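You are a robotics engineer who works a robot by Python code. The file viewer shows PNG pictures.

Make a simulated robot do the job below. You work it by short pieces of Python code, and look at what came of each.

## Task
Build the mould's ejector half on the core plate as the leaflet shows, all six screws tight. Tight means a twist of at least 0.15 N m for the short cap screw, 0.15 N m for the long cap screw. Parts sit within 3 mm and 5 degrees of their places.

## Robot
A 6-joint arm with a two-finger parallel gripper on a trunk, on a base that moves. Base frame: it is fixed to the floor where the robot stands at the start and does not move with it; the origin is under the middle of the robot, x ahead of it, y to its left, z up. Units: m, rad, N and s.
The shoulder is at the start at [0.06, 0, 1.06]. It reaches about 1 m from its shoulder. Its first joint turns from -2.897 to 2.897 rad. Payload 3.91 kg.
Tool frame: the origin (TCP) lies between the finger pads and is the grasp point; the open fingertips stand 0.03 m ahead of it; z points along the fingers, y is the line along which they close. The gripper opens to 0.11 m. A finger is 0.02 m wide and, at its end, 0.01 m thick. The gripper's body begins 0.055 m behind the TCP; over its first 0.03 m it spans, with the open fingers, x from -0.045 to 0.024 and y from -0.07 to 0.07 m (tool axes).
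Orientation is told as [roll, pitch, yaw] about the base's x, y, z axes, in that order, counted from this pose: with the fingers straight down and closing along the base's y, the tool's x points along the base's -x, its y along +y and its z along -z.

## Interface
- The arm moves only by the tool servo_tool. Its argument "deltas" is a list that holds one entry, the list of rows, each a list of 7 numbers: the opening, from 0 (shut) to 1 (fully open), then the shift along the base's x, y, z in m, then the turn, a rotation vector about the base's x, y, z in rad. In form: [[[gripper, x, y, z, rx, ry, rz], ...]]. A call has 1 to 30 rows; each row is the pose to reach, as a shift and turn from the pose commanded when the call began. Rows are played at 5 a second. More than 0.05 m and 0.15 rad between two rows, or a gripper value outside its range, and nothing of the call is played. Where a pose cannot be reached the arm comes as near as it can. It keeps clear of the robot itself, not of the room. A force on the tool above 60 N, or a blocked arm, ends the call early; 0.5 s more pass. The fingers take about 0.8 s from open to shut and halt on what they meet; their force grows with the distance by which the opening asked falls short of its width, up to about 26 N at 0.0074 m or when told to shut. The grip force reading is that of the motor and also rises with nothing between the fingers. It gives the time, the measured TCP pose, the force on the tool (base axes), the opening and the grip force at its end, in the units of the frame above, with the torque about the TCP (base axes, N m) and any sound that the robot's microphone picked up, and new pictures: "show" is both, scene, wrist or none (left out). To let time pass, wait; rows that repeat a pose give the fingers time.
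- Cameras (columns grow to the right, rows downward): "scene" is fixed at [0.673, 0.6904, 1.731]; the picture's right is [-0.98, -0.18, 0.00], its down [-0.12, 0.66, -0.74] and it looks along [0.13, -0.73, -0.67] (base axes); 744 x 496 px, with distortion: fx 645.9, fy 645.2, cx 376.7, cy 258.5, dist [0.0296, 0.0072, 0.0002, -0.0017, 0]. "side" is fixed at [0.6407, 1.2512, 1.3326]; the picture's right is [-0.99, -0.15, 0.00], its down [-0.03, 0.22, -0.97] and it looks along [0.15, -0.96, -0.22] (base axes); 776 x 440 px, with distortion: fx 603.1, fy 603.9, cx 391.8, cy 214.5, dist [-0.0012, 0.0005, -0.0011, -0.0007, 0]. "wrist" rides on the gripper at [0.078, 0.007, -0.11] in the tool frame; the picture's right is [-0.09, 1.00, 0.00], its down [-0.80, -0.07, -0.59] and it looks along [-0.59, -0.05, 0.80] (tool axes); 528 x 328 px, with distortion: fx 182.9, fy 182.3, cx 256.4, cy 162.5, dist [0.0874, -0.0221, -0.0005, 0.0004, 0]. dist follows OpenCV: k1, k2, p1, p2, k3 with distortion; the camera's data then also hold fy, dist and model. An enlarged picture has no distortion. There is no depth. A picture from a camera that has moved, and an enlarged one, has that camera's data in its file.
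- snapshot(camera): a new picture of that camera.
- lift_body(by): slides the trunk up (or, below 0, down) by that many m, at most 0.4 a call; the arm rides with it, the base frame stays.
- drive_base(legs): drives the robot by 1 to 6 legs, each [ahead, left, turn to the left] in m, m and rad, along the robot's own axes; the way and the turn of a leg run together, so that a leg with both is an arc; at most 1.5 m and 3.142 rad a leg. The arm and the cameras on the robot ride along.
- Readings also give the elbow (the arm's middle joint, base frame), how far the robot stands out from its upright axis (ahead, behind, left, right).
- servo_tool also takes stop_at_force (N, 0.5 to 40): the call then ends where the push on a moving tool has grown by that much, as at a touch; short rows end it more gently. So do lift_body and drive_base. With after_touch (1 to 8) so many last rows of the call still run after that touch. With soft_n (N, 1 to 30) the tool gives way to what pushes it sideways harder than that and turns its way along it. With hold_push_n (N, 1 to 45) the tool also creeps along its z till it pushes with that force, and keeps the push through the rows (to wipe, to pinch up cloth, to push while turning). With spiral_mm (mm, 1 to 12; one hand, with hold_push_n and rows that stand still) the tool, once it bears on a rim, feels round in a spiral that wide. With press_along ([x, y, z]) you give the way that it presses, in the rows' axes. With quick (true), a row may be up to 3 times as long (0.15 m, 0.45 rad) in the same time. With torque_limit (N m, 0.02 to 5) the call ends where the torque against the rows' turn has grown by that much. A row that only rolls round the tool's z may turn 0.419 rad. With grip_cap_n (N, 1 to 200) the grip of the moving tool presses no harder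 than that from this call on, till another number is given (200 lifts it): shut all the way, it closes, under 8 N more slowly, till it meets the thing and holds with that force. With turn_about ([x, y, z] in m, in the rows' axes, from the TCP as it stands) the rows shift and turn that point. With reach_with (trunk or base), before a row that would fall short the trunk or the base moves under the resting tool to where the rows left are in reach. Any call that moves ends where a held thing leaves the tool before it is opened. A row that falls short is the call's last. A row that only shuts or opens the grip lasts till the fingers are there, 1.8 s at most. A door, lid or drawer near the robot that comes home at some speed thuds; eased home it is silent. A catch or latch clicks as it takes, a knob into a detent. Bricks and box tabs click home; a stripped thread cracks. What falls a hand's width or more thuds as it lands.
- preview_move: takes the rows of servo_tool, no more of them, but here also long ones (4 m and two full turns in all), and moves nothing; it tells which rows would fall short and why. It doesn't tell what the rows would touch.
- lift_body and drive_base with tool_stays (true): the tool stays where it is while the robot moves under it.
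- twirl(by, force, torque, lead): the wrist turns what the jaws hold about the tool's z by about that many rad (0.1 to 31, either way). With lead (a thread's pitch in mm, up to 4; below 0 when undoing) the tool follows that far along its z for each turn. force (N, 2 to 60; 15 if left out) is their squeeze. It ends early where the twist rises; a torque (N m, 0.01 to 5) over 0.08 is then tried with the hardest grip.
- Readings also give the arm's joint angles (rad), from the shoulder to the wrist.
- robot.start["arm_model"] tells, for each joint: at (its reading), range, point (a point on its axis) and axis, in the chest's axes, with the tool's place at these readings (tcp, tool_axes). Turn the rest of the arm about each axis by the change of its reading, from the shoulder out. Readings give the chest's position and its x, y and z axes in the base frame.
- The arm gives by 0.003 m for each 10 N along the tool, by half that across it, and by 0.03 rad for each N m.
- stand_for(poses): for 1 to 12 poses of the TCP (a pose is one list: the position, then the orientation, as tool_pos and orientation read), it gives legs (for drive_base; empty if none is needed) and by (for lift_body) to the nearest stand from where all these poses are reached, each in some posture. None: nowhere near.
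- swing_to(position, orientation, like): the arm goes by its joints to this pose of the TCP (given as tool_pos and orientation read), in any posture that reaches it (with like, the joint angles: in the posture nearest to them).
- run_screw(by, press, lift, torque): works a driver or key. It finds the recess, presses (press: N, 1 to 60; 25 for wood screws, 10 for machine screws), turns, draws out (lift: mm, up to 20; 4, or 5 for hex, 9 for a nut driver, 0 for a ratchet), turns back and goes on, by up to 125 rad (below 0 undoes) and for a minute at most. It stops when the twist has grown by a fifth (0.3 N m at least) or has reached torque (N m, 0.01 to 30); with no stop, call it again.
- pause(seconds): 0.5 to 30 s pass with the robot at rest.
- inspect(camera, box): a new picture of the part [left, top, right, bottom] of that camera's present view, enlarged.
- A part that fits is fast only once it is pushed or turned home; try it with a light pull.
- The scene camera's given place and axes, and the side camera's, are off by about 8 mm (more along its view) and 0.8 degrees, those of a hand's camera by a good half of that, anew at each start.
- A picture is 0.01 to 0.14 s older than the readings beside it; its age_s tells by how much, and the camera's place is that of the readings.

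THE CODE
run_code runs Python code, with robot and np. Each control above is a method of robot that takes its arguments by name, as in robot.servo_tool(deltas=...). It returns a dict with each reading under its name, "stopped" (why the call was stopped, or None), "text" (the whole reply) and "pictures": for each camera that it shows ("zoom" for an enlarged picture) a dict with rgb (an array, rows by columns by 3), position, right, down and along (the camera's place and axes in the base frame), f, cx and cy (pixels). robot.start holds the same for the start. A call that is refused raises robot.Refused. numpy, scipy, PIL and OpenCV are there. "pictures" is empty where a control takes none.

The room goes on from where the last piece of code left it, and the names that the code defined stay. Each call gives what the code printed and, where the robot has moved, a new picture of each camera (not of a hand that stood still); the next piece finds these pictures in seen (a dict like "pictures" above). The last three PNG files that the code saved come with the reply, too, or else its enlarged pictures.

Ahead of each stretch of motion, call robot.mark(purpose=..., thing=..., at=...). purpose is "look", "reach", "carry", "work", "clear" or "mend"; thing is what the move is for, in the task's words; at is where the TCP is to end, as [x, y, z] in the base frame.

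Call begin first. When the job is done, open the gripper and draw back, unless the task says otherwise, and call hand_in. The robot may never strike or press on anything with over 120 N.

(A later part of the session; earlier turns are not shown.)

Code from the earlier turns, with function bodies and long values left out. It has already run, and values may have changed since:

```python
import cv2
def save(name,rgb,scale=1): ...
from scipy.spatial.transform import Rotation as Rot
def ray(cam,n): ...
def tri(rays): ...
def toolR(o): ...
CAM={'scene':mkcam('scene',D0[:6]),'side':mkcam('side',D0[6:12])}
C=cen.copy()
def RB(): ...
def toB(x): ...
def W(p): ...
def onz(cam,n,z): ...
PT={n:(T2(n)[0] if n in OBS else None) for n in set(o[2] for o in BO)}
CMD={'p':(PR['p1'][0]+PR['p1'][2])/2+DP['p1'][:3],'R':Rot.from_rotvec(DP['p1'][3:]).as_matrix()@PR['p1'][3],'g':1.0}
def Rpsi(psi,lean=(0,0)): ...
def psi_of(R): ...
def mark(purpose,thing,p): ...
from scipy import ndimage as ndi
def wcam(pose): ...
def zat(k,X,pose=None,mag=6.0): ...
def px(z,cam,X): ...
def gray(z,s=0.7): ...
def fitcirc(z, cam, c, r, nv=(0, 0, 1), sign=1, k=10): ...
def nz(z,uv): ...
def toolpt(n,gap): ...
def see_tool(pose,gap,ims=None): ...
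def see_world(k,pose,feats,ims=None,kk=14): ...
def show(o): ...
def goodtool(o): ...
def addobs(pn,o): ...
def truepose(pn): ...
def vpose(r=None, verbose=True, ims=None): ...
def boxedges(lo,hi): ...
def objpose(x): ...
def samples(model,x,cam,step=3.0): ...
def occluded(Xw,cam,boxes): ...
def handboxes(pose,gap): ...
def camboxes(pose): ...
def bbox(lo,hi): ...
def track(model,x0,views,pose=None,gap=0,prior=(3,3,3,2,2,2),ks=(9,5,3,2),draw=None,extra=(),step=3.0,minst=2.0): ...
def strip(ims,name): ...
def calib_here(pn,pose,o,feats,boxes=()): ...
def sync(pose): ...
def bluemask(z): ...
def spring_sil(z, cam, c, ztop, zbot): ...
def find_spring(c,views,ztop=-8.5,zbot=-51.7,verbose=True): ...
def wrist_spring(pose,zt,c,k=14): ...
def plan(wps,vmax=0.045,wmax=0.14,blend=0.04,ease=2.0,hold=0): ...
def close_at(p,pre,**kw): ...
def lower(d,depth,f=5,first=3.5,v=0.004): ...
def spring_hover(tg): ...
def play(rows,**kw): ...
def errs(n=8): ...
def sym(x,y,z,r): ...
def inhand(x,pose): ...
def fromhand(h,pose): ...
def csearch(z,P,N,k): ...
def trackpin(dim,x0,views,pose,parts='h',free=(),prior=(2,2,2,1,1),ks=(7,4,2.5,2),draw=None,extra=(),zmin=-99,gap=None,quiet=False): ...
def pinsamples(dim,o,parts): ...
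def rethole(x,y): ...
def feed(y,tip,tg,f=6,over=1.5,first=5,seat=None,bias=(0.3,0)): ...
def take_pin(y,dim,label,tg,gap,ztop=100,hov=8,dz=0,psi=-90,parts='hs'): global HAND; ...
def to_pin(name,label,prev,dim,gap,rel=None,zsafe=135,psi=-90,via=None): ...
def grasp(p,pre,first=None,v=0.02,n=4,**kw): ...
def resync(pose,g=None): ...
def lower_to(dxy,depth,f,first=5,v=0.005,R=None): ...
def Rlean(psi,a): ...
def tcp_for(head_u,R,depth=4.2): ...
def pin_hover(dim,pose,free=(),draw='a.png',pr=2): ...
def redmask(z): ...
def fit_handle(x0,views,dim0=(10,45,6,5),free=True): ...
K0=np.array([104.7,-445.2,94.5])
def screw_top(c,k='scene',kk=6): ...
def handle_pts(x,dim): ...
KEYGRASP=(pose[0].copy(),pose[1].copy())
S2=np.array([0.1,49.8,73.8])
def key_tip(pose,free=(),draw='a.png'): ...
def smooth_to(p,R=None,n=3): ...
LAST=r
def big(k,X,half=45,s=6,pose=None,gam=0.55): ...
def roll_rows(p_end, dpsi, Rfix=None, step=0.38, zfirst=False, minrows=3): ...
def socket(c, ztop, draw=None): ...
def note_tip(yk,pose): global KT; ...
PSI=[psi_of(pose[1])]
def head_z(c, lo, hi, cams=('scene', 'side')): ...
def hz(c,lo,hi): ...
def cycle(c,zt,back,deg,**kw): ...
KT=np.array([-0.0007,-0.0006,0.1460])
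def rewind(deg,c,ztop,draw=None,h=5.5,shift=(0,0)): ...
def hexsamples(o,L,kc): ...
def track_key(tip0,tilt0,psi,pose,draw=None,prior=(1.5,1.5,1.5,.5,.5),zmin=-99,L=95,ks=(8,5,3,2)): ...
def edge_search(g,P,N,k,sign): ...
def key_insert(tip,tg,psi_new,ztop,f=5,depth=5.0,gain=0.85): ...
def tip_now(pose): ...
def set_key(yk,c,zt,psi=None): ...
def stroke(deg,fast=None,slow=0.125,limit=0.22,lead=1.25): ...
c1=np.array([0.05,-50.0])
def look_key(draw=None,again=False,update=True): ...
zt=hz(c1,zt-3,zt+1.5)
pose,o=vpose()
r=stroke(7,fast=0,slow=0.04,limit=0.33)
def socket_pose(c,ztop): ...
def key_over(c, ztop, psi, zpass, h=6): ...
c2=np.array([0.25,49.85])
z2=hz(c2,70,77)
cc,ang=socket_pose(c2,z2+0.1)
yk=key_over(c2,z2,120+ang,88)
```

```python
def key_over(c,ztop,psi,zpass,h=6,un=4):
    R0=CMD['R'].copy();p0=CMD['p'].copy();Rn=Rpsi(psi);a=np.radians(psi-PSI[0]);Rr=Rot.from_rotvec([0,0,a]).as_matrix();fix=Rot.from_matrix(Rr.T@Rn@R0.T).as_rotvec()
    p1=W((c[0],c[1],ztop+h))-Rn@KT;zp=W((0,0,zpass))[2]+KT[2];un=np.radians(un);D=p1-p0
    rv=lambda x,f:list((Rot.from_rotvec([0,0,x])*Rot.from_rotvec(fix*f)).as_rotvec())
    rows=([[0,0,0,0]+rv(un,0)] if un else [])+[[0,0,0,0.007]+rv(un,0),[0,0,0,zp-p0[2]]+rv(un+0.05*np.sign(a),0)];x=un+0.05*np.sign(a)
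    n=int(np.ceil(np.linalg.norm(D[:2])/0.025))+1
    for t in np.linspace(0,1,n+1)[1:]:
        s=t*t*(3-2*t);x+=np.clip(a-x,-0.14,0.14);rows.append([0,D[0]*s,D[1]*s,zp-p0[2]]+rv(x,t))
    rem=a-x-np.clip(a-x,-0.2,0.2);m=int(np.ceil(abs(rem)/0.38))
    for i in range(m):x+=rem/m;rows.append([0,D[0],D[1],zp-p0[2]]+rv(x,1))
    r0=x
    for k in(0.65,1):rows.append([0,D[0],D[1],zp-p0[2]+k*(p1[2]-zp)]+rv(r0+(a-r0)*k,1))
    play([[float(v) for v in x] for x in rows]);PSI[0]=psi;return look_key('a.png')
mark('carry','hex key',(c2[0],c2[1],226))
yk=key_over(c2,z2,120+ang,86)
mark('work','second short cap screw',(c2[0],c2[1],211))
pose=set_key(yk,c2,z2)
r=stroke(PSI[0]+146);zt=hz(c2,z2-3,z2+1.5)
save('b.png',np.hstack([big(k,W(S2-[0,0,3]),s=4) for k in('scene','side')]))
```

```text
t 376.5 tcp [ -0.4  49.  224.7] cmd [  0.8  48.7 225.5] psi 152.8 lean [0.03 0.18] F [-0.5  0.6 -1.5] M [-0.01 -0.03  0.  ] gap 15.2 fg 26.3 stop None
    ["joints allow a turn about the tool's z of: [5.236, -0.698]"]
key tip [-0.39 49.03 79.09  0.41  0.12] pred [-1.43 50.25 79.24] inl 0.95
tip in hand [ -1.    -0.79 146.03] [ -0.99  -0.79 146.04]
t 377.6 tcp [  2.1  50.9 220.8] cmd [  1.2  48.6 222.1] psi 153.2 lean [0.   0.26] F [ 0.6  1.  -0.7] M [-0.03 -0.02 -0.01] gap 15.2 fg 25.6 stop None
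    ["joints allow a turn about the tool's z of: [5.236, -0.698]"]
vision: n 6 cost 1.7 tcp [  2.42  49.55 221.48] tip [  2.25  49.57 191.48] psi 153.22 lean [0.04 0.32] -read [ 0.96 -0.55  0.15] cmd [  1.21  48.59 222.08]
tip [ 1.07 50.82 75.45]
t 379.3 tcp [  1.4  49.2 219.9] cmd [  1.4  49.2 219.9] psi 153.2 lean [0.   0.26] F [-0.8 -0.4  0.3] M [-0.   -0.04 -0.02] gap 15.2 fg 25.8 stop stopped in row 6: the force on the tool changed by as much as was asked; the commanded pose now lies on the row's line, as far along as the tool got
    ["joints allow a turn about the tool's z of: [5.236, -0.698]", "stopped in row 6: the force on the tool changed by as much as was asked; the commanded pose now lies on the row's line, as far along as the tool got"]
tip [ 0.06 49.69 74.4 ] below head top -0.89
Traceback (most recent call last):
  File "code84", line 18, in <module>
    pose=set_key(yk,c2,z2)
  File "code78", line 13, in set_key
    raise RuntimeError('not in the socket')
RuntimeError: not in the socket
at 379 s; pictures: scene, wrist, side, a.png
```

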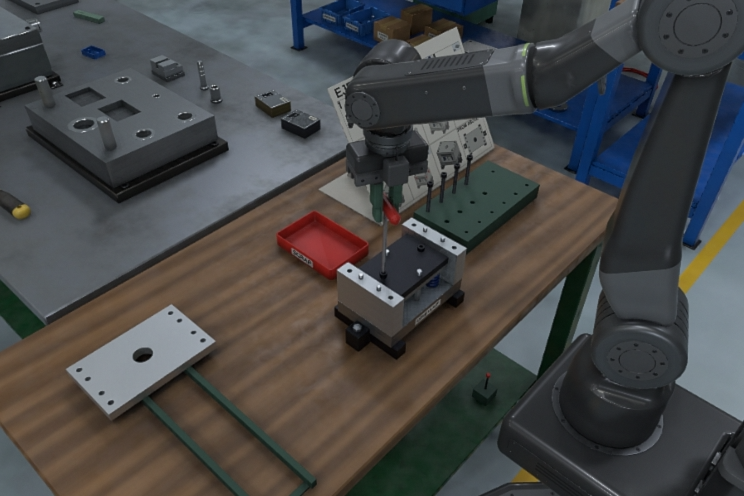

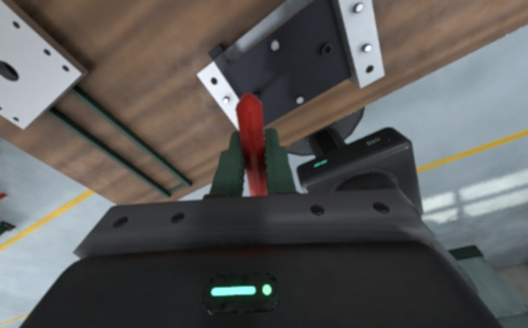

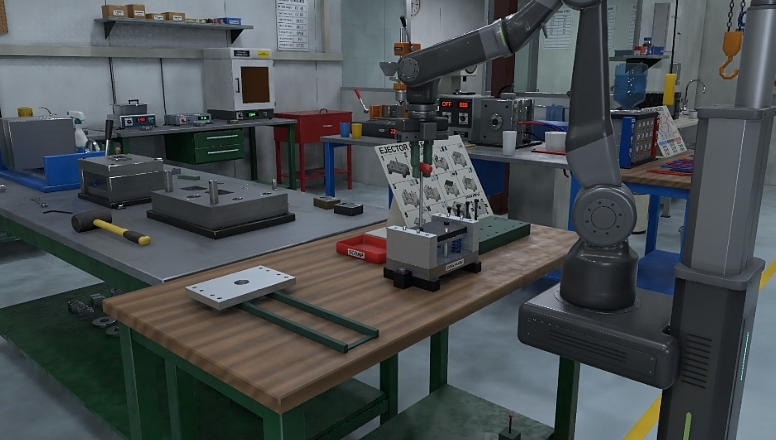

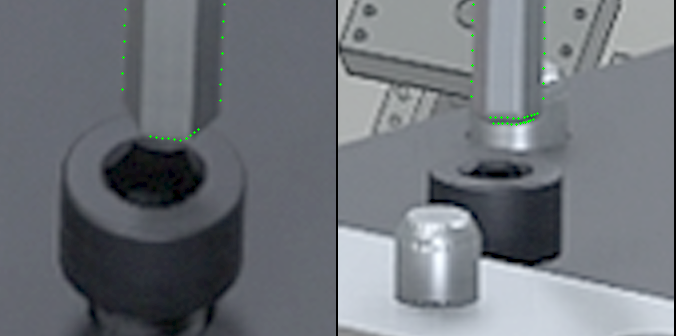

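```python
save('a.png',np.hstack([big(k,W(S2),s=6,half=36) for k in('scene','side')]))
pose,o=vpose();print(tip_now(pose))
```

```text
vision: n 6 cost 0.8 tcp [  1.54  48.39 220.43] tip [  1.35  48.42 190.43] psi 153.17 lean [0.06 0.37] -read [-0.35 -0.49  0.4 ] cmd [  1.54  48.39 220.43]
[ 0.0578 49.6963 74.4066]
at 379 s; pictures: a.png
```

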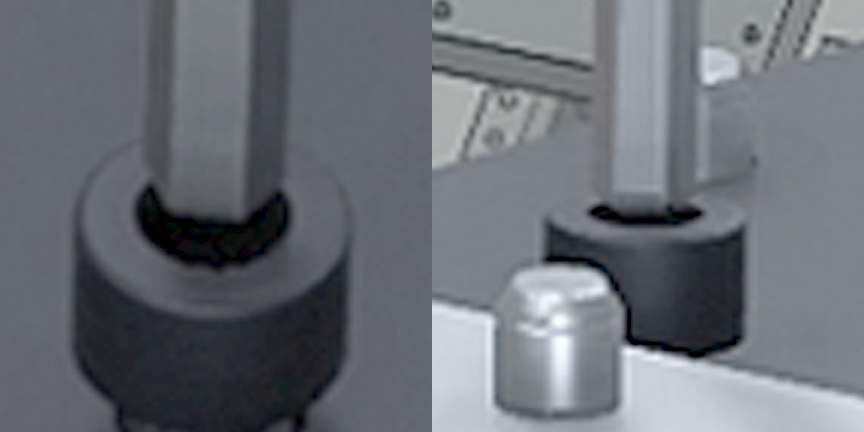

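```python
def key_insert(tip,tg,psi_new,ztop,f=5,depth=5.0,gain=0.8):
    Rn=Rot.from_rotvec([0,0,np.radians(psi_new-PSI[0])]).as_matrix()@CMD['R']
    d=RB()@np.r_[(np.array(tg)-tip[:2])*gain,0]/1000-(Rn-CMD['R'])@KT;w=np.radians(psi_new-PSI[0]);h=(tip[2]-ztop)/1000
    n=max(3 if np.linalg.norm(d)>0.0007 else 2,int(np.ceil(abs(w)*1.5/0.14)));rows=[];h1=h-0.0012
    for t in np.linspace(0,1,n+1)[1:]:u=t*t*(3-2*t);rows.append([0,d[0]*u,d[1]*u,-h1*(t if h1>0 else 1),0,0,w*u])
    for zz in np.linspace(h1,h+depth/1000,4)[1:]:rows.append([0,d[0],d[1],-zz,0,0,w])
    r=play([[float(v) for v in x] for x in rows],stop_at_force=f);CMD['R']=Rn;PSI[0]=psi_new
    pose,o=vpose(verbose=False);resync(pose,1.0);t=tip_now(pose);sunk=ztop-t[2];print('tip',t.round(2),'below head top',round(sunk,2));return pose,sunk
def look_key(draw=None,again=False):
    pose,o=vpose(verbose=False)
    if not again:resync(pose)
    t0=toB(pose[0]+pose[1]@KT)
    yk=track_key(t0,(0,0),PSI[0],pose,draw=draw,prior=(1.5,1.5,0.7,.7,.7),ks=(5,3,2))
    h=t0[:2]-toB(CAM['scene'][0])[:2];h/=np.linalg.norm(h);dd=(yk[:2]-t0[:2])@h
    w=0.85 if abs(yk[2]-t0[2])<1.3 else 0.2
    yk[:2]-=(1-w)*dd*h;yk[2]=t0[2]+w*(yk[2]-t0[2])
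    assert np.linalg.norm(yk[:3]-t0)<3,('fit far from prediction',t0)
    note_tip(yk,pose);return yk
tip=np.array([1.45,48.4,73.6]);KTS=[];note_tip(tip,pose)
pose,sunk=key_insert(tip,c2,PSI[0],z2,depth=4.6);assert sunk>2.6
r=stroke(PSI[0]+146);zt=hz(c2,z2-3,z2+1.5)
save('b.png',np.hstack([big(k,W(S2-[0,0,3]),s=4) for k in('scene','side')]))
```

```text
tip in hand [  0.83  -0.27 146.83] [ -0.08  -0.53 146.44]
t 380.8 tcp [ -0.   50.7 214.8] cmd [  0.6  49.5 215.7] psi 153.2 lean [0.1 0.2] F [0.8 0.5 1. ] M [ 0.   -0.04  0.02] gap 15.2 fg 25.9 stop None
    ["joints allow a turn about the tool's z of: [5.236, -0.698]"]
tip [ 0.03 49.81 69.04] below head top 4.47
t 384.3 tcp [  0.9  50.4 214.1] cmd [  0.6  49.8 214.8] psi -146.3 lean [0.05 0.03] F [-0.4 -0.3  0.6] M [ 0.03 -0.05  0.05] gap 15.2 fg 25.9 stop None
    ["joints allow a turn about the tool's z of: [0.0, -5.934]"]
head top [72.21, 72.51]
at 384 s; pictures: scene, wrist, side, b.png
```

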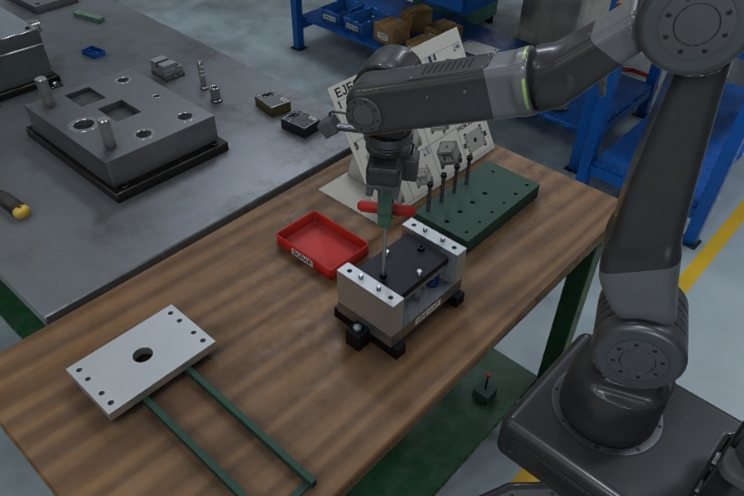

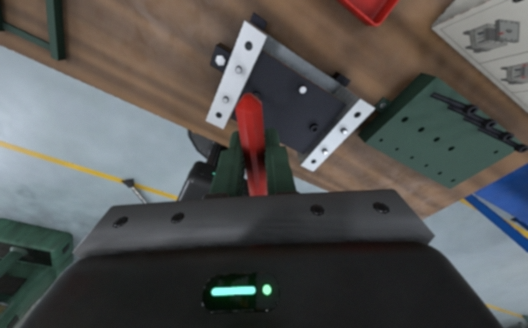

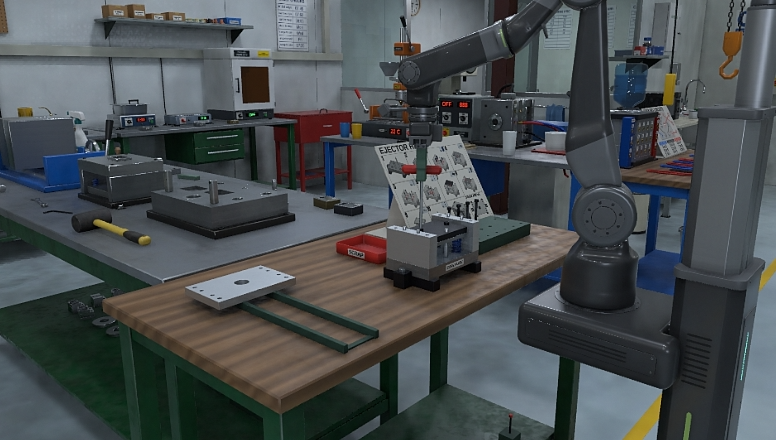

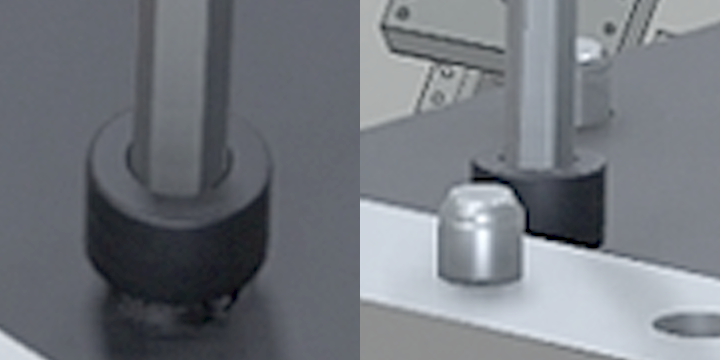

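```python
def reset_key(yk,c,zt,g=0.3):
    tip=yk[:3].copy();e=np.linalg.norm(tip[:2]-c)
    for i in range(3):
        pose,sunk=key_insert(tip,c,PSI[0],zt,depth=4.6,gain=(g if e<2.2 else 0.55) if i==0 else 0.8)
        if sunk>2.6: return pose
        tip=tip_now(pose)
        if np.linalg.norm(tip[:2]-c)<0.3: break
    raise RuntimeError('not in the socket')
for i in range(3):
    yk=rewind(302,c2,zt,draw='a.png');pose=reset_key(yk,c2,zt)
    r=stroke(302,limit=0.25);zt=hz(c2,zt-3,zt+1)
    if r['stopped']:break
```

```text
t 387.8 tcp [ -0.3  49.6 224.2] cmd [  0.1  49.7 224.3] psi 155.8 lean [0.3  0.24] F [-0.3 -0.7 -0.3] M [-0.01  0.    0.01] gap 15.2 fg 26.0 stop None
    ["joints allow a turn about the tool's z of: [5.236, -0.524]"]
key tip [ 0.37 49.73 78.04  0.57  0.23] pred [-0.08 50.22 77.8 ] inl 0.96
tip in hand [  0.43  -0.31 146.23] [  0.4   -0.37 146.5 ]
t 389.1 tcp [  1.3  49.7 213.2] cmd [  0.4  49.4 214. ] psi 155.4 lean [0.28 0.06] F [-0.1  0.7  2.9] M [ 0.14 -0.02 -0.02] gap 15.2 fg 26.4 stop None
    ["joints allow a turn about the tool's z of: [5.236, -0.524]"]
tip [ 0.22 50.   68.02] below head top 4.34
t 392.6 tcp [ -0.4  48.3 213.4] cmd [  0.5  48.8 213.2] psi -146.3 lean [0.11 0.56] F [0.  0.7 0.8] M [0.01 0.03 0.  ] gap 15.2 fg 25.7 stop None
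    ["joints allow a turn about the tool's z of: [0.0, -5.934]"]
head top [71.14, 72.08]
t 396.2 tcp [ -0.5  50.6 221.9] cmd [  0.1  49.2 223.6] psi 155.7 lean [-0.1   0.05] F [ 0.   0.1 -0.3] M [-0.02 -0.    0.04] gap 15.2 fg 26.1 stop None
    ["joints allow a turn about the tool's z of: [5.236, -0.524]"]
key tip [-0.33 49.75 76.74  0.43 -0.26] pred [-1.4  50.1  76.24] inl 0.95
tip in hand [  1.38  -0.55 146.08] [  0.76  -0.38 146.41]
t 397.6 tcp [ -0.   50.1 213.1] cmd [ -1.2  50.  213.2] psi 155.6 lean [0.01 0.44] F [-0.9 -0.1  0.4] M [ 0.06  0.18 -0.02] gap 15.2 fg 25.7 stop None
    ["joints allow a turn about the tool's z of: [5.236, -0.524]"]
tip [ 0.31 50.24 67.59] below head top 4.02
t 401.3 tcp [  0.1  48.7 211.8] cmd [  0.3  49.6 212.6] psi -146.3 lean [ 0.21 -0.  ] F [-1.8  0.5  1.2] M [0.02 0.16 0.01] gap 15.2 fg 26.8 stop None
    ["joints allow a turn about the tool's z of: [0.0, -5.934]"]
head top [70.07, 70.59]
t 404.9 tcp [  0.7  50.1 221.8] cmd [ -0.1  50.3 222.2] psi 155.6 lean [ 0. -0.] F [ 0.1 -0.3 -1. ] M [0.01 0.02 0.  ] gap 15.2 fg 26.2 stop None
    ["joints allow a turn about the tool's z of: [5.236, -0.524]"]
key tip [ 0.49 48.78 75.41 -0.13  0.74] pred [ 0.76 49.39 75.47] inl 0.56
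tip in hand [  0.73   0.28 146.46] [  0.83  -0.25 146.4 ]
t 406.3 tcp [  0.7  51.4 211.7] cmd [  0.2  49.9 212.2] psi 155.8 lean [-0.07  0.54] F [-1.1  0.4  0.8] M [-0.01  0.2   0.02] gap 15.2 fg 25.9 stop None
    ["joints allow a turn about the tool's z of: [5.236, -0.524]"]
tip [-0.56 49.95 65.81] below head top 4.52
t 409.8 tcp [ -0.2  49.8 211.8] cmd [  0.9  49.7 211.2] psi -146.4 lean [-0.03  0.25] F [-1.  -1.2 -2.7] M [-0.07  0.12 -0.03] gap 15.2 fg 25.8 stop None
    ["joints allow a turn about the tool's z of: [0.0, -5.934]"]
head top [69.05, 69.57]
at 410 s; pictures: scene, wrist, side, a.png
```

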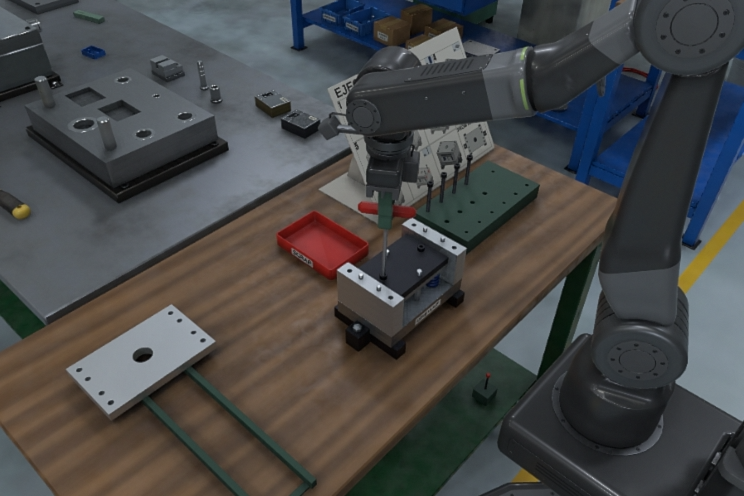

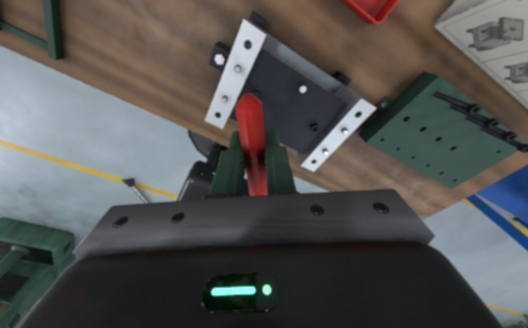

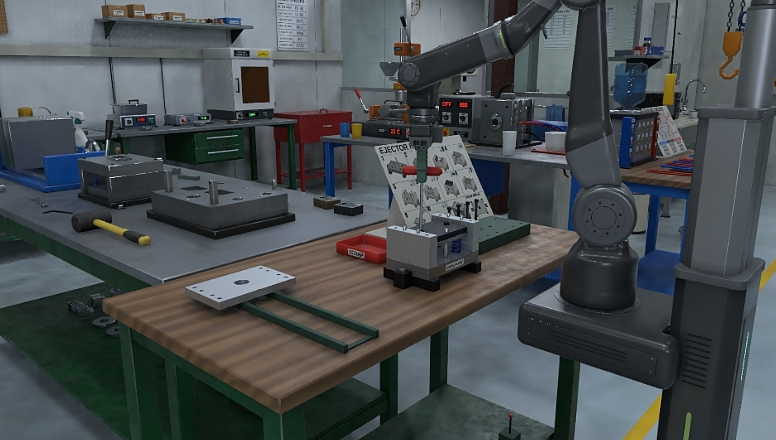

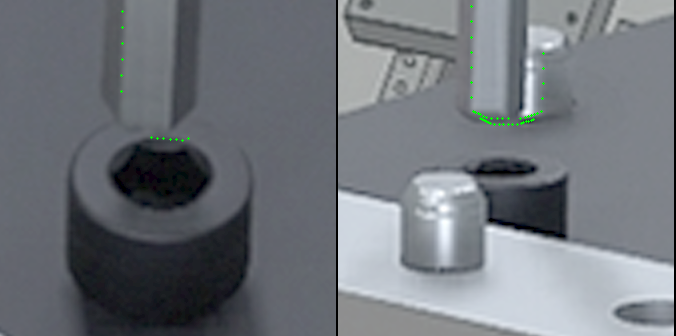

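```python
import io,contextlib
_tk=track_key
def track_key(tip0,tilt0,psi,pose,draw=None,**kw):
    h=np.array(tip0[:2])-toB(CAM['scene'][0])[:2];h/=np.linalg.norm(h);e=np.array([-h[1],h[0],0]);best=None
    for s in(0,1.5,-1.5):
        b=io.StringIO()
        with contextlib.redirect_stdout(b):y=_tk(np.array(tip0)+s*e,tilt0,psi,pose,draw=None,**kw)
        q=float(b.getvalue().split()[-1])
        if best is None or q>best[0]:best=(q,s)
        if q>0.85:break
    return _tk(np.array(tip0)+best[1]*e,tilt0,psi,pose,draw=draw,**kw)
def stroke(deg,fast=None,slow=0.125,limit=0.25,lead=1.25):
    a=np.radians(deg);fa=a if fast is None else np.radians(np.clip(fast,0,deg));A=[];x=0
    while x<a-1e-6 and len(A)<30:
        st=0.18 if not A else 0.36
        if x+st>fa:st=max(slow,fa-x) if fa<a else max(min(st,0.2),0)
        x=min(a,x+min(st,0.36));A.append(x)
    R0=CMD['R'].copy();ax=-R0[:,2];rows=[];M=LAST['moment'];ease=np.clip(np.array([-M[1],M[0],0])/0.146*0.0005,-0.0007,0.0007)
    for i,x in enumerate(A):
        R=Rot.from_rotvec(-ax*x).as_matrix();d=(R0-R@R0)@KT+ease*min(1,(i+1)/4);d[2]=-lead*x/(2*np.pi)/1000
        rows.append([0]+[float(v) for v in d]+[float(v) for v in -ax*x])
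    r=play(rows,torque_limit=limit);pn=psi_of(toolR(r['orientation']))
    if r['stopped']:
        got=PSI[0]-((PSI[0]-pn+5)%360-5);CMD['R']=Rot.from_rotvec(ax*np.radians(got-PSI[0])).as_matrix()@R0;print('turned',round(PSI[0]-got,1));PSI[0]=got
    else:PSI[0]-=np.degrees(A[-1])
    return r
yk=rewind(302,c2,zt,draw='a.png');pose=reset_key(yk,c2,zt)
r=stroke(302,fast=175,slow=0.112,limit=0.28);zt=hz(c2,zt-3,zt+1);print(PSI)
save('b.png',np.hstack([big(k,W(S2-[0,0,6]),s=4) for k in('scene','side')]))
```

```text
t 413.3 tcp [  0.7  51.  220.5] cmd [  0.5  50.5 221.2] psi 155.6 lean [0.12 0.26] F [ 0.8 -0.3  0.2] M [-0.01 -0.02  0.02] gap 15.2 fg 26.1 stop None
    ["joints allow a turn about the tool's z of: [5.236, -0.524]"]
key tip [ 1.9  50.5  75.02  0.65 -0.13] pred [ 0.35 51.19 74.99] inl 0.95
tip in hand [  2.32  -0.35 146.36] [  1.09  -0.24 146.39]
t 414.6 tcp [ -1.4  50.5 209.8] cmd [  0.1  50.5 211.1] psi 155.9 lean [0.35 0.22] F [-1.5  0.6  0.4] M [0.02 0.16 0.02] gap 15.2 fg 25.9 stop None
    ["joints allow a turn about the tool's z of: [5.236, -0.524]"]
tip [ 0.44 49.54 64.94] below head top 4.37
t 421.3 tcp [  0.2  48.8 210.4] cmd [  0.2  48.8 210.4] psi -114.5 lean [-0.14  0.38] F [-0.3 -0.2  1.7] M [-0.04  0.06  0.  ] gap 15.2 fg 26.3 stop stopped in row 25: the torque grew by the amount asked; the commanded pose is now the measured one
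    ["joints allow a turn about the tool's z of: [0.524, -5.236]", 'stopped in row 25: the torque grew by the amount asked; the commanded pose is now the measured one']
turned 270.5
head top [68.33, 69.01]
[np.float64(-114.45590841143539)]
at 421 s; pictures: scene, wrist, side, a.png, b.png
```

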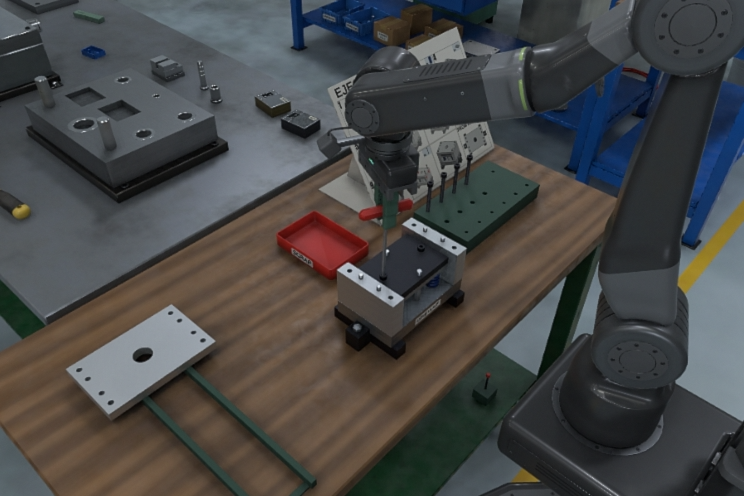

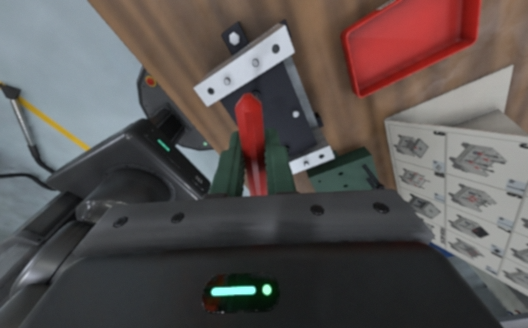

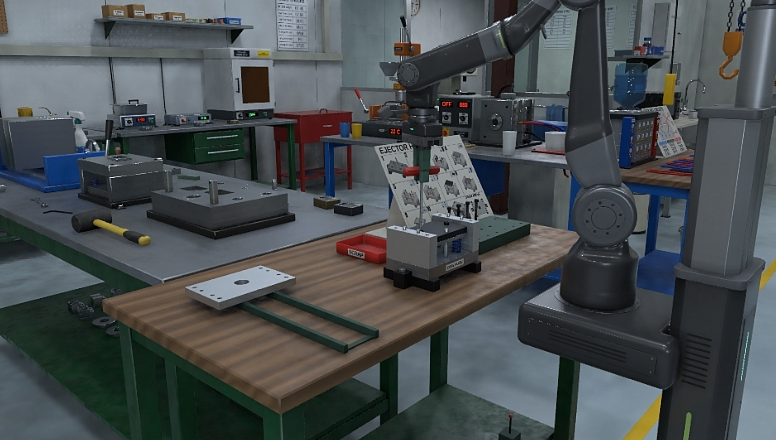

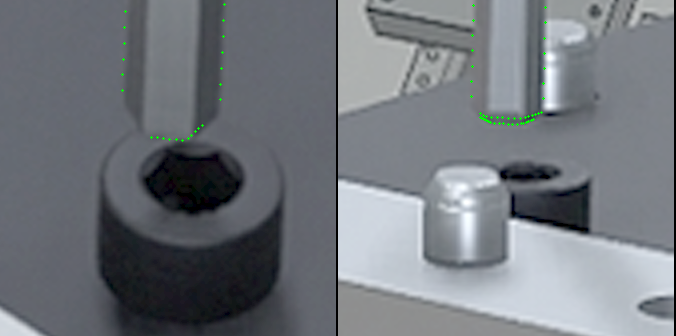

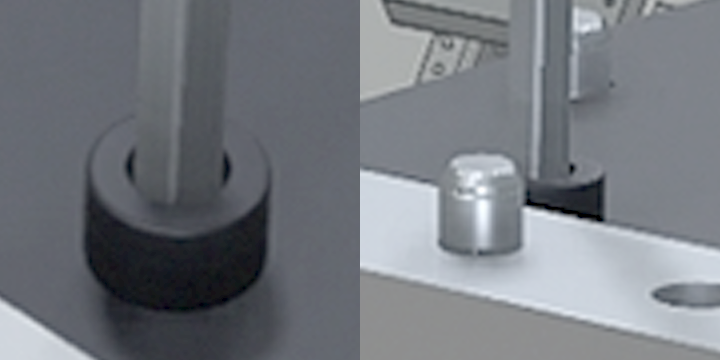

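```python
h=W((104.6,-445.0,-16.3))
strip([big('scene',h,half=60,s=5),big('side',h,half=60,s=5)],'a.png')
z=zat('scene',h);
for r0 in (0.004,0.005,0.006):
    f=fitcirc(z,CAM['scene'],h,r0,k=4);print(toB(onz(CAM['scene'],nz(z,f[0]),h[2])).round(2),f[1:4])
save('b.png',robot.snapshot(camera='scene')['pictures']['scene']['rgb'],2)
```

```text
[ 105.13 -446.03  -16.3 ] (np.float64(0.003712000822043715), 0.027424328164244532, 22.61182925777814)
[ 105.13 -446.03  -16.3 ] (np.float64(0.0037120292547664), 0.027478924494040668, 22.60681272142317)
[ 105.13 -446.03  -16.3 ] (np.float64(0.003712032783232342), 0.026566906362662644, 22.603514054531647)
at 421 s; pictures: a.png, b.png
```

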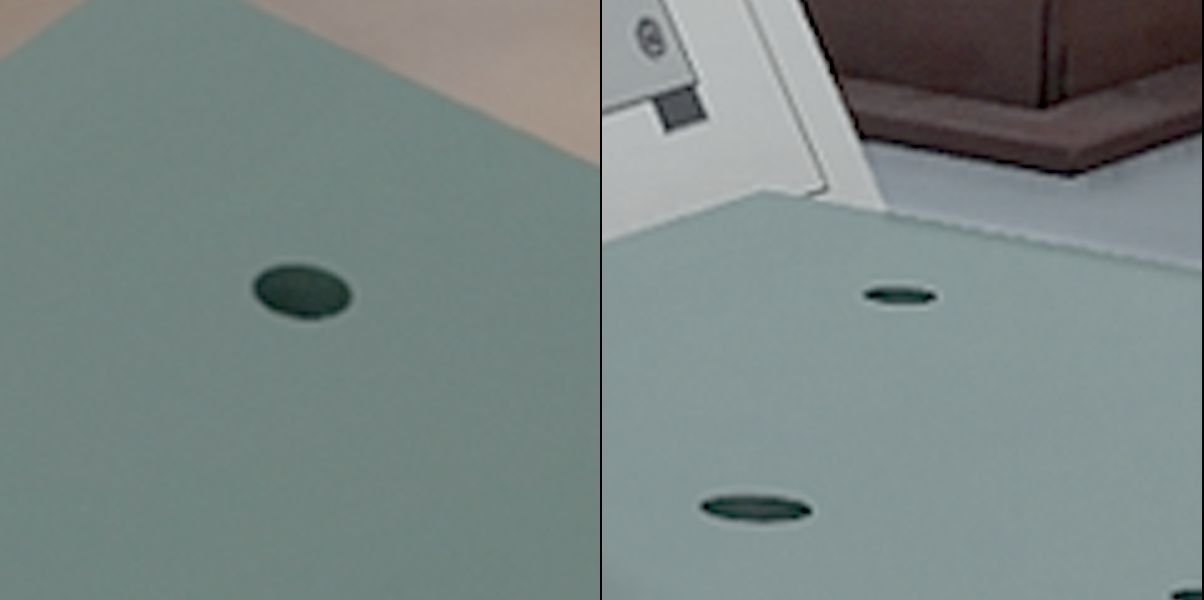

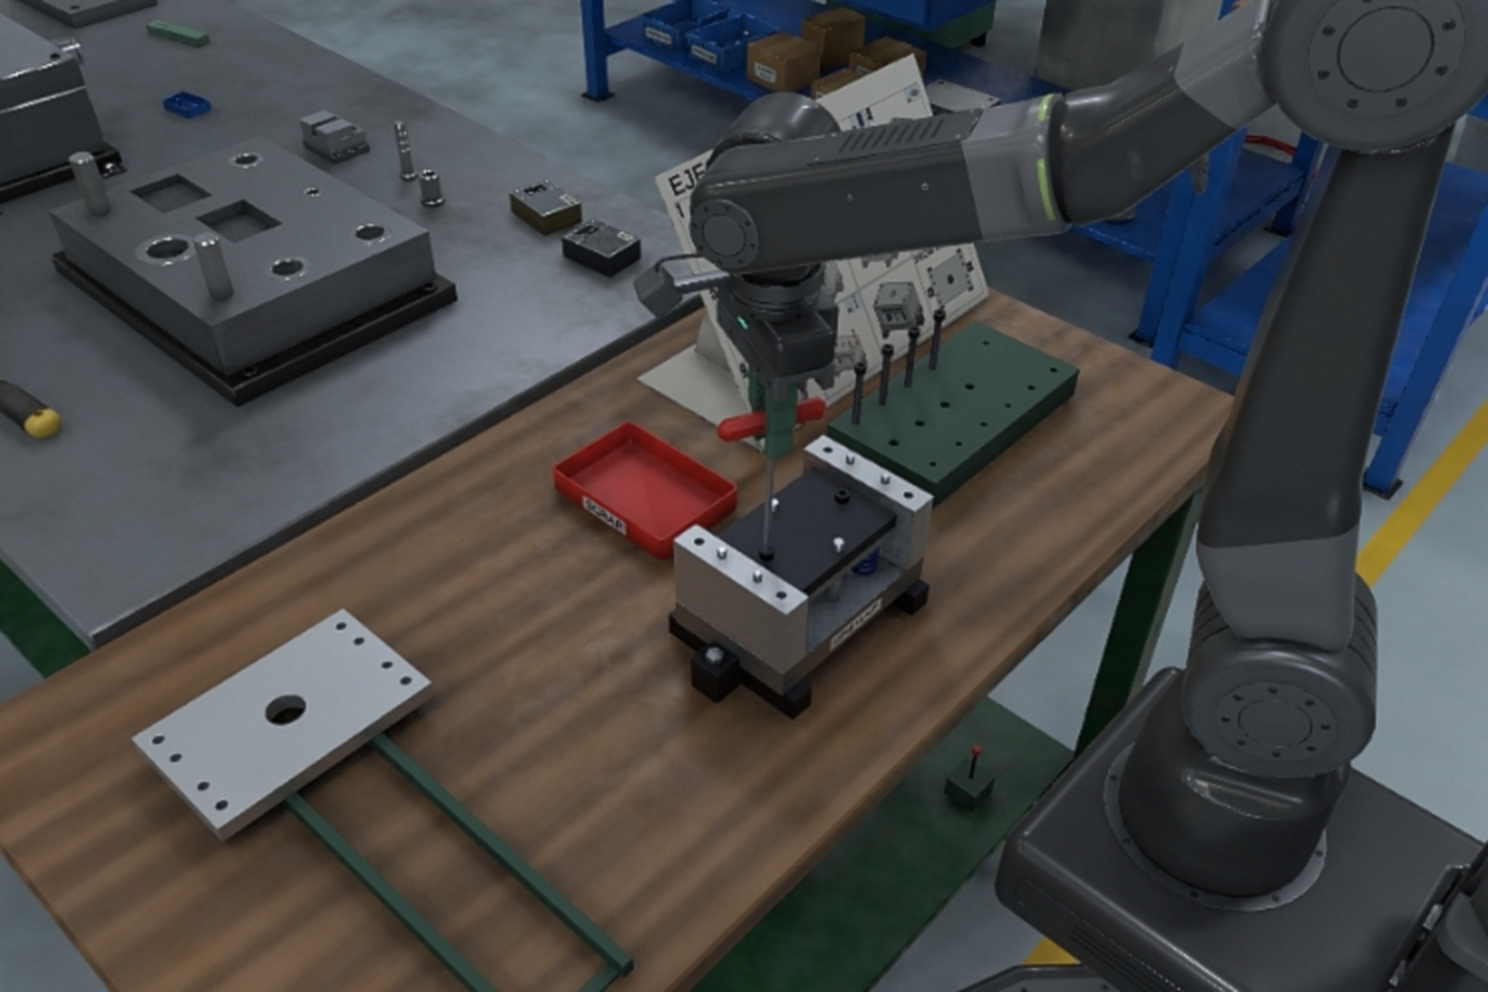

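```python
zs=zat('side',h);z=zat('scene',h)
f=fitcirc(z,CAM['scene'],h,0.0037,k=4);f2=fitcirc(zs,CAM['side'],h,0.0037,k=5);print(f[1:4],f2[1:4])
X=tri([ray(CAM['scene'],nz(z,f[0])),ray(CAM['side'],nz(zs,f2[0]))]);print(X)
print(toB(PT['key0']))
for n in ['L1','L2','L3','L4','S1','S2','R1','R4','E1','E4','kA','kB','kC']:print(n,toB(PT[n]).round(2))
print(K0, toB(KEYGRASP[0]))
```

```text
(np.float64(0.00370968799108601), 0.036097971258600696, 22.586573477691196) (np.float64(0.003723567726850254), 0.05095593277420822, 32.63417422150658)
(array([ 0.613 , -0.5528,  0.8859]), [np.float64(0.00016031041206861522), np.float64(0.00016031041206851764)])
[ 104.735  -445.3737  -16.2972]
L1 [ 120.19 -227.54   56.74]
L2 [ 120.46 -272.93   56.74]
L3 [ 120.07 -317.68   56.72]
L4 [ 120.48 -363.35   56.7 ]
S1 [  20.42 -408.43   -0.48]
S2 [  20.36 -452.8    -0.08]
R1 [  70.45 -228.42   35.82]
R4 [  70.44 -363.53   35.92]
E1 [  19.65 -227.14   48.18]
E4 [  19.77 -362.32   48.17]
kA [ 139.58 -205.04  -16.47]
kB [  -0.17 -205.41  -16.17]
kC [   0.49 -476.21  -16.48]
[ 104.7 -445.2   94.5] [ 104.4345 -444.4206  100.3481]
at 421 s; pictures: 904_zoom.png, 905_zoom.png
```

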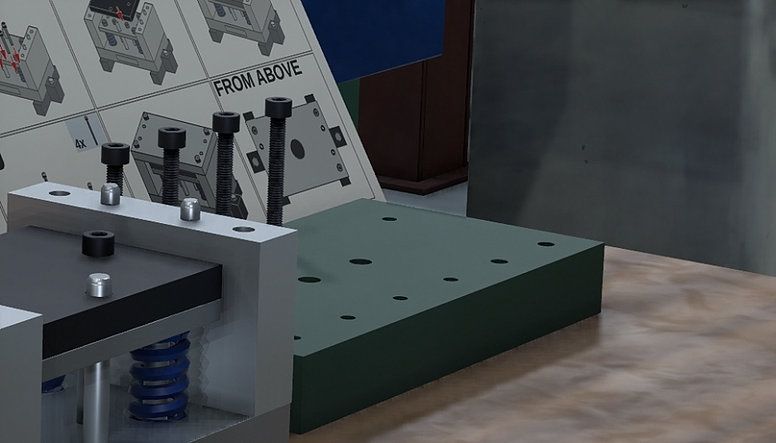

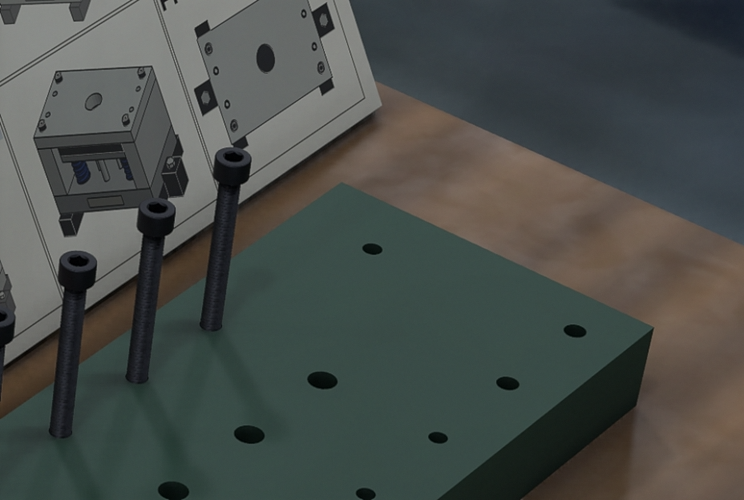

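```python
KHOLE=np.array([104.9,-445.5]);KZ=-16.2
c=toB(CMD['p']);Rn=Rpsi(0);kt=(KT+KTS[-1])/2
p1=toB(W((KHOLE[0],KHOLE[1],KZ+7))-Rn@kt);print(p1)
mark('carry','hex key',(p1[0],p1[1],100.5))
wp=[((c[0],c[1],252),None,None),((p1[0],p1[1],246),0,None),(p1,0,None)]
rows=plan(wp,blend=[0.022,0.05],ease=2.5);print(len(rows));print(np.round([toB(CMD['p']+np.array(r[1:4])) for r in rows],0).tolist())
play(rows);PSI[0]=0.0
yk=look_key('a.png')
```

```text
[ 106.6016 -445.2039  137.1745]
22
[[0.0, 49.0, 219.0], [0.0, 48.0, 235.0], [1.0, 43.0, 246.0], [4.0, 31.0, 252.0], [10.0, 2.0, 251.0], [18.0, -32.0, 251.0], [25.0, -65.0, 251.0], [32.0, -99.0, 250.0], [39.0, -132.0, 250.0], [46.0, -166.0, 249.0], [54.0, -200.0, 249.0], [61.0, -233.0, 249.0], [68.0, -267.0, 248.0], [75.0, -300.0, 248.0], [83.0, -334.0, 247.0], [90.0, -367.0, 247.0], [97.0, -401.0, 246.0], [103.0, -430.0, 236.0], [106.0, -444.0, 210.0], [107.0, -445.0, 171.0], [107.0, -445.0, 146.0], [107.0, -445.0, 137.0]]
t 426.6 tcp [ 107.5 -444.4  139.4] cmd [ 106.6 -445.2  137.2] psi -0.6 lean [-0.4  -0.05] F [-0.3 -0.1  0. ] M [0.   0.   0.05] gap 15.2 fg 26.7 stop None
    ["joints allow a turn about the tool's z of: [3.491, -2.269]"]
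key tip [ 106.77 -448.13   -7.15   -0.77    0.85] pred [ 106.62 -446.76   -7.12] inl 1.0
tip in hand [  1.02  -1.44 146.43] [  1.16  -0.44 146.32]
at 427 s; pictures: scene, wrist, side, a.png
```

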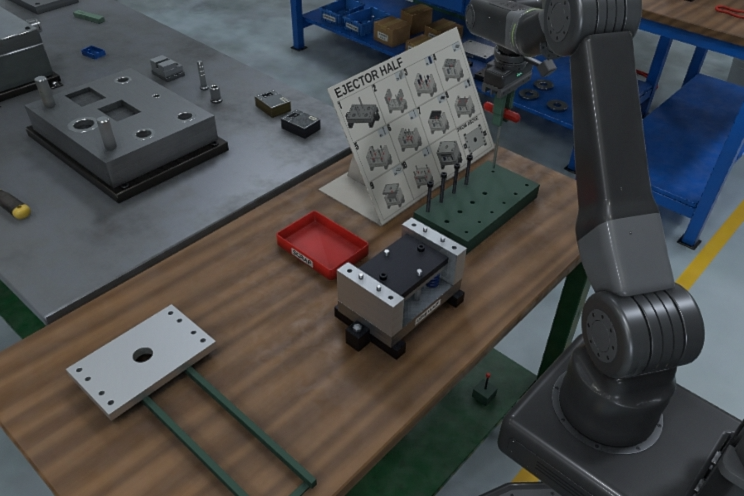

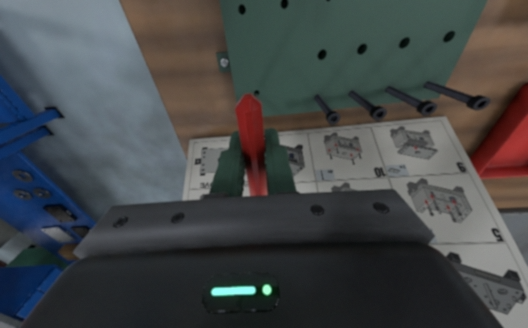

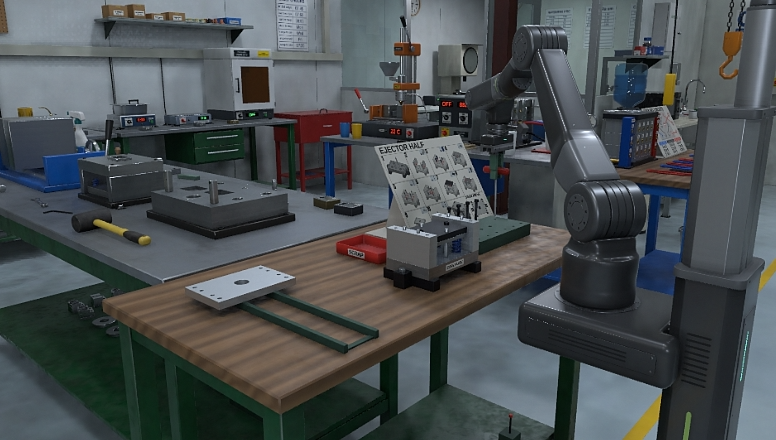

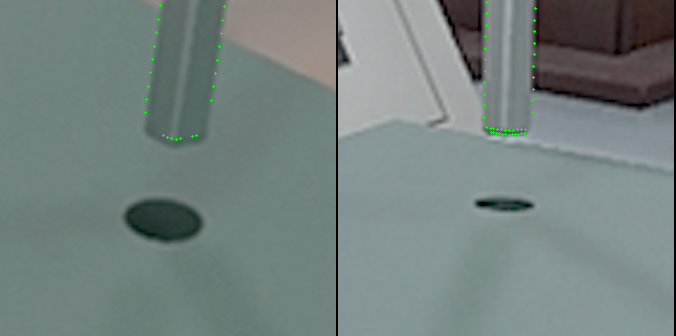

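```python
m=W((106,-447,-11))
ims=[]
for k in('scene','side'):
    z=zat(k,m);c=px(z,CAM[k],m);s=10;half=35
    M=np.array([[s,0,half*s-c[0]*s],[0,s,half*s-c[1]*s]],float)
    im=cv2.warpAffine(z['rgb'],M,(2*half*s,2*half*s),flags=cv2.INTER_CUBIC).astype(float);lo,hi=np.percentile(im,[3,99.5]);im=np.clip((im-lo)/(hi-lo)*255,0,255).astype(np.uint8)
    for cc,r_,col in((yk[:3],3.46,(255,0,0)),(np.r_[KHOLE,KZ],3.7,(0,255,0))):
        P=px(z,CAM[k],np.array([W(cc+r_*np.array([np.cos(a),np.sin(a),0])) for a in np.radians(np.arange(0,360,60 if r_<3.5 else 20))]))
        for a in (P-c+half)*s:cv2.circle(im,(int(a[0]),int(a[1])),3,col,-1)
    ims.append(im)
strip(ims,'a.png');print(yk)
pose,o=vpose()
```

```text
[ 106.6792 -447.9645   -7.1439   -0.7747    0.8536]
vision: n 7 cost 3.3 tcp [ 107.43 -445.5   139.27] tip [ 107.49 -445.71  109.27] psi -0.35 lean [-0.4  -0.11] -read [ 0.5  -0.71 -0.47] cmd [ 107.3  -445.45  138.96]
at 427 s; pictures: a.png
```

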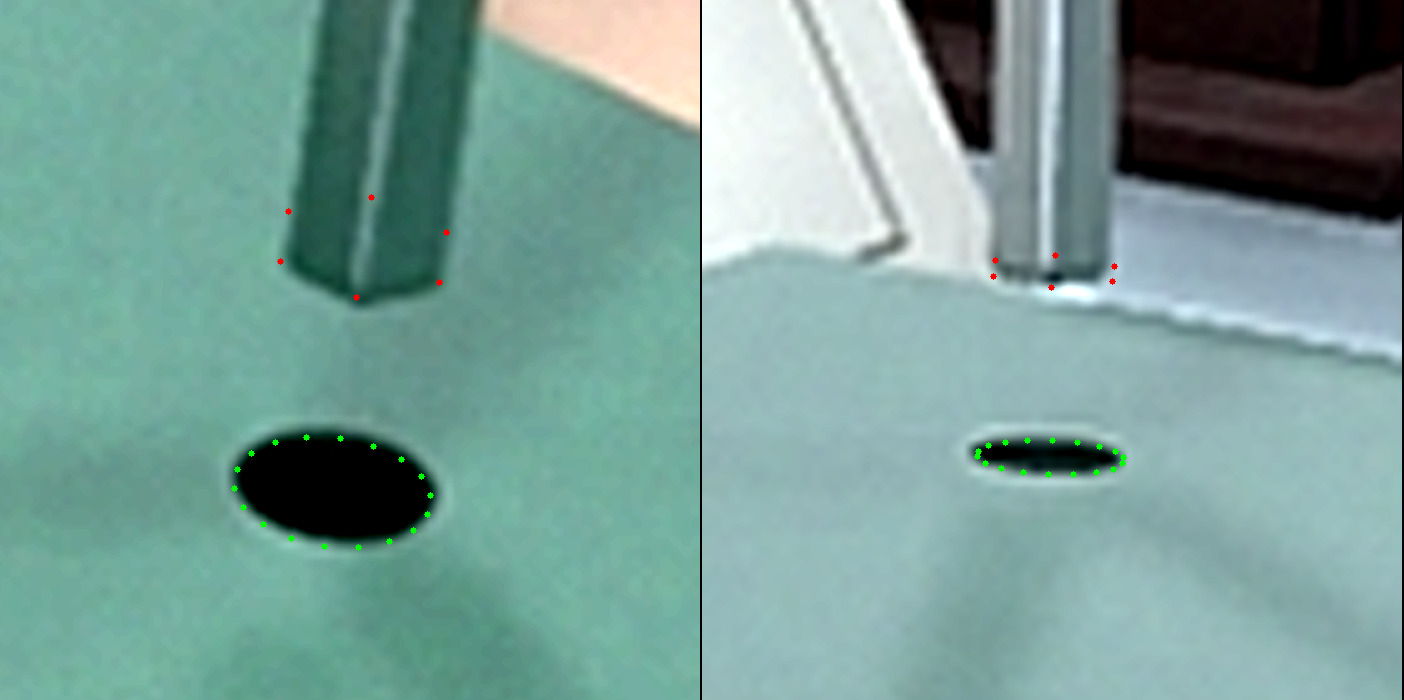

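```python
def stow(tip,tilt,pose,hole=KHOLE,zend=100.0,f=5,gain=0.85):
    dR=Rot.from_rotvec(RB()@np.radians([-tilt[0],-tilt[1],0]));w=dR.as_rotvec();rel=pose[0]-W(tip)
    d=(dR.apply(rel)-rel)+RB()@np.r_[(hole-tip[:2])*gain,0]/1000;h=(tip[2]-KZ-1.5)/1000;rows=[]
    for t in (1/3,2/3,1):u=t*t*(3-2*t);rows.append([0,d[0]*u,d[1]*u,-h*t]+list(w*u))
    D=(toB(pose[0])[2]-zend)/1000
    for zz in np.r_[h+0.002,np.linspace(h+0.005,D,7)]:rows.append([0,d[0],d[1],-zz]+list(w))
    Rn=dR.as_matrix()@CMD['R'];r=play([[float(v) for v in x] for x in rows],stop_at_force=f);CMD['R']=Rn
    pose,o=vpose();resync(pose,1.0);print('tip',tip_now(pose).round(2));return pose
pose=stow(np.array([106.6,-447.8,-7.2]),(-0.7,0.45),pose)
strip([big('scene',W((105,-445.5,-12)),half=50,s=6),big('side',W((105,-445.5,-12)),half=50,s=6)],'a.png')
```

```text
t 428.3 tcp [ 104.7 -445.   128.6] cmd [ 104.7 -445.   128.6] psi -0.4 lean [ 0.34 -0.86] F [ 0.7 -0.   0.4] M [ 0.   -0.08  0.01] gap 15.2 fg 25.6 stop stopped in row 6: the force on the tool changed by as much as was asked; the commanded pose now lies on the row's line, as far along as the tool got
    ["joints allow a turn about the tool's z of: [3.491, -2.269]", "stopped in row 6: the force on the tool changed by as much as was asked; the commanded pose now lies on the row's line, as far along as the tool got"]
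vision: n 6 cost 1.1 tcp [ 104.56 -445.24  129.55] tip [ 105.11 -445.02   99.56] psi -0.37 lean [ 0.42 -1.05] -read [0.36 0.05 0.07] cmd [ 104.69 -444.96  128.64]
tip [ 106.21 -445.62  -16.87]
at 428 s; pictures: scene, wrist, side, a.png
```

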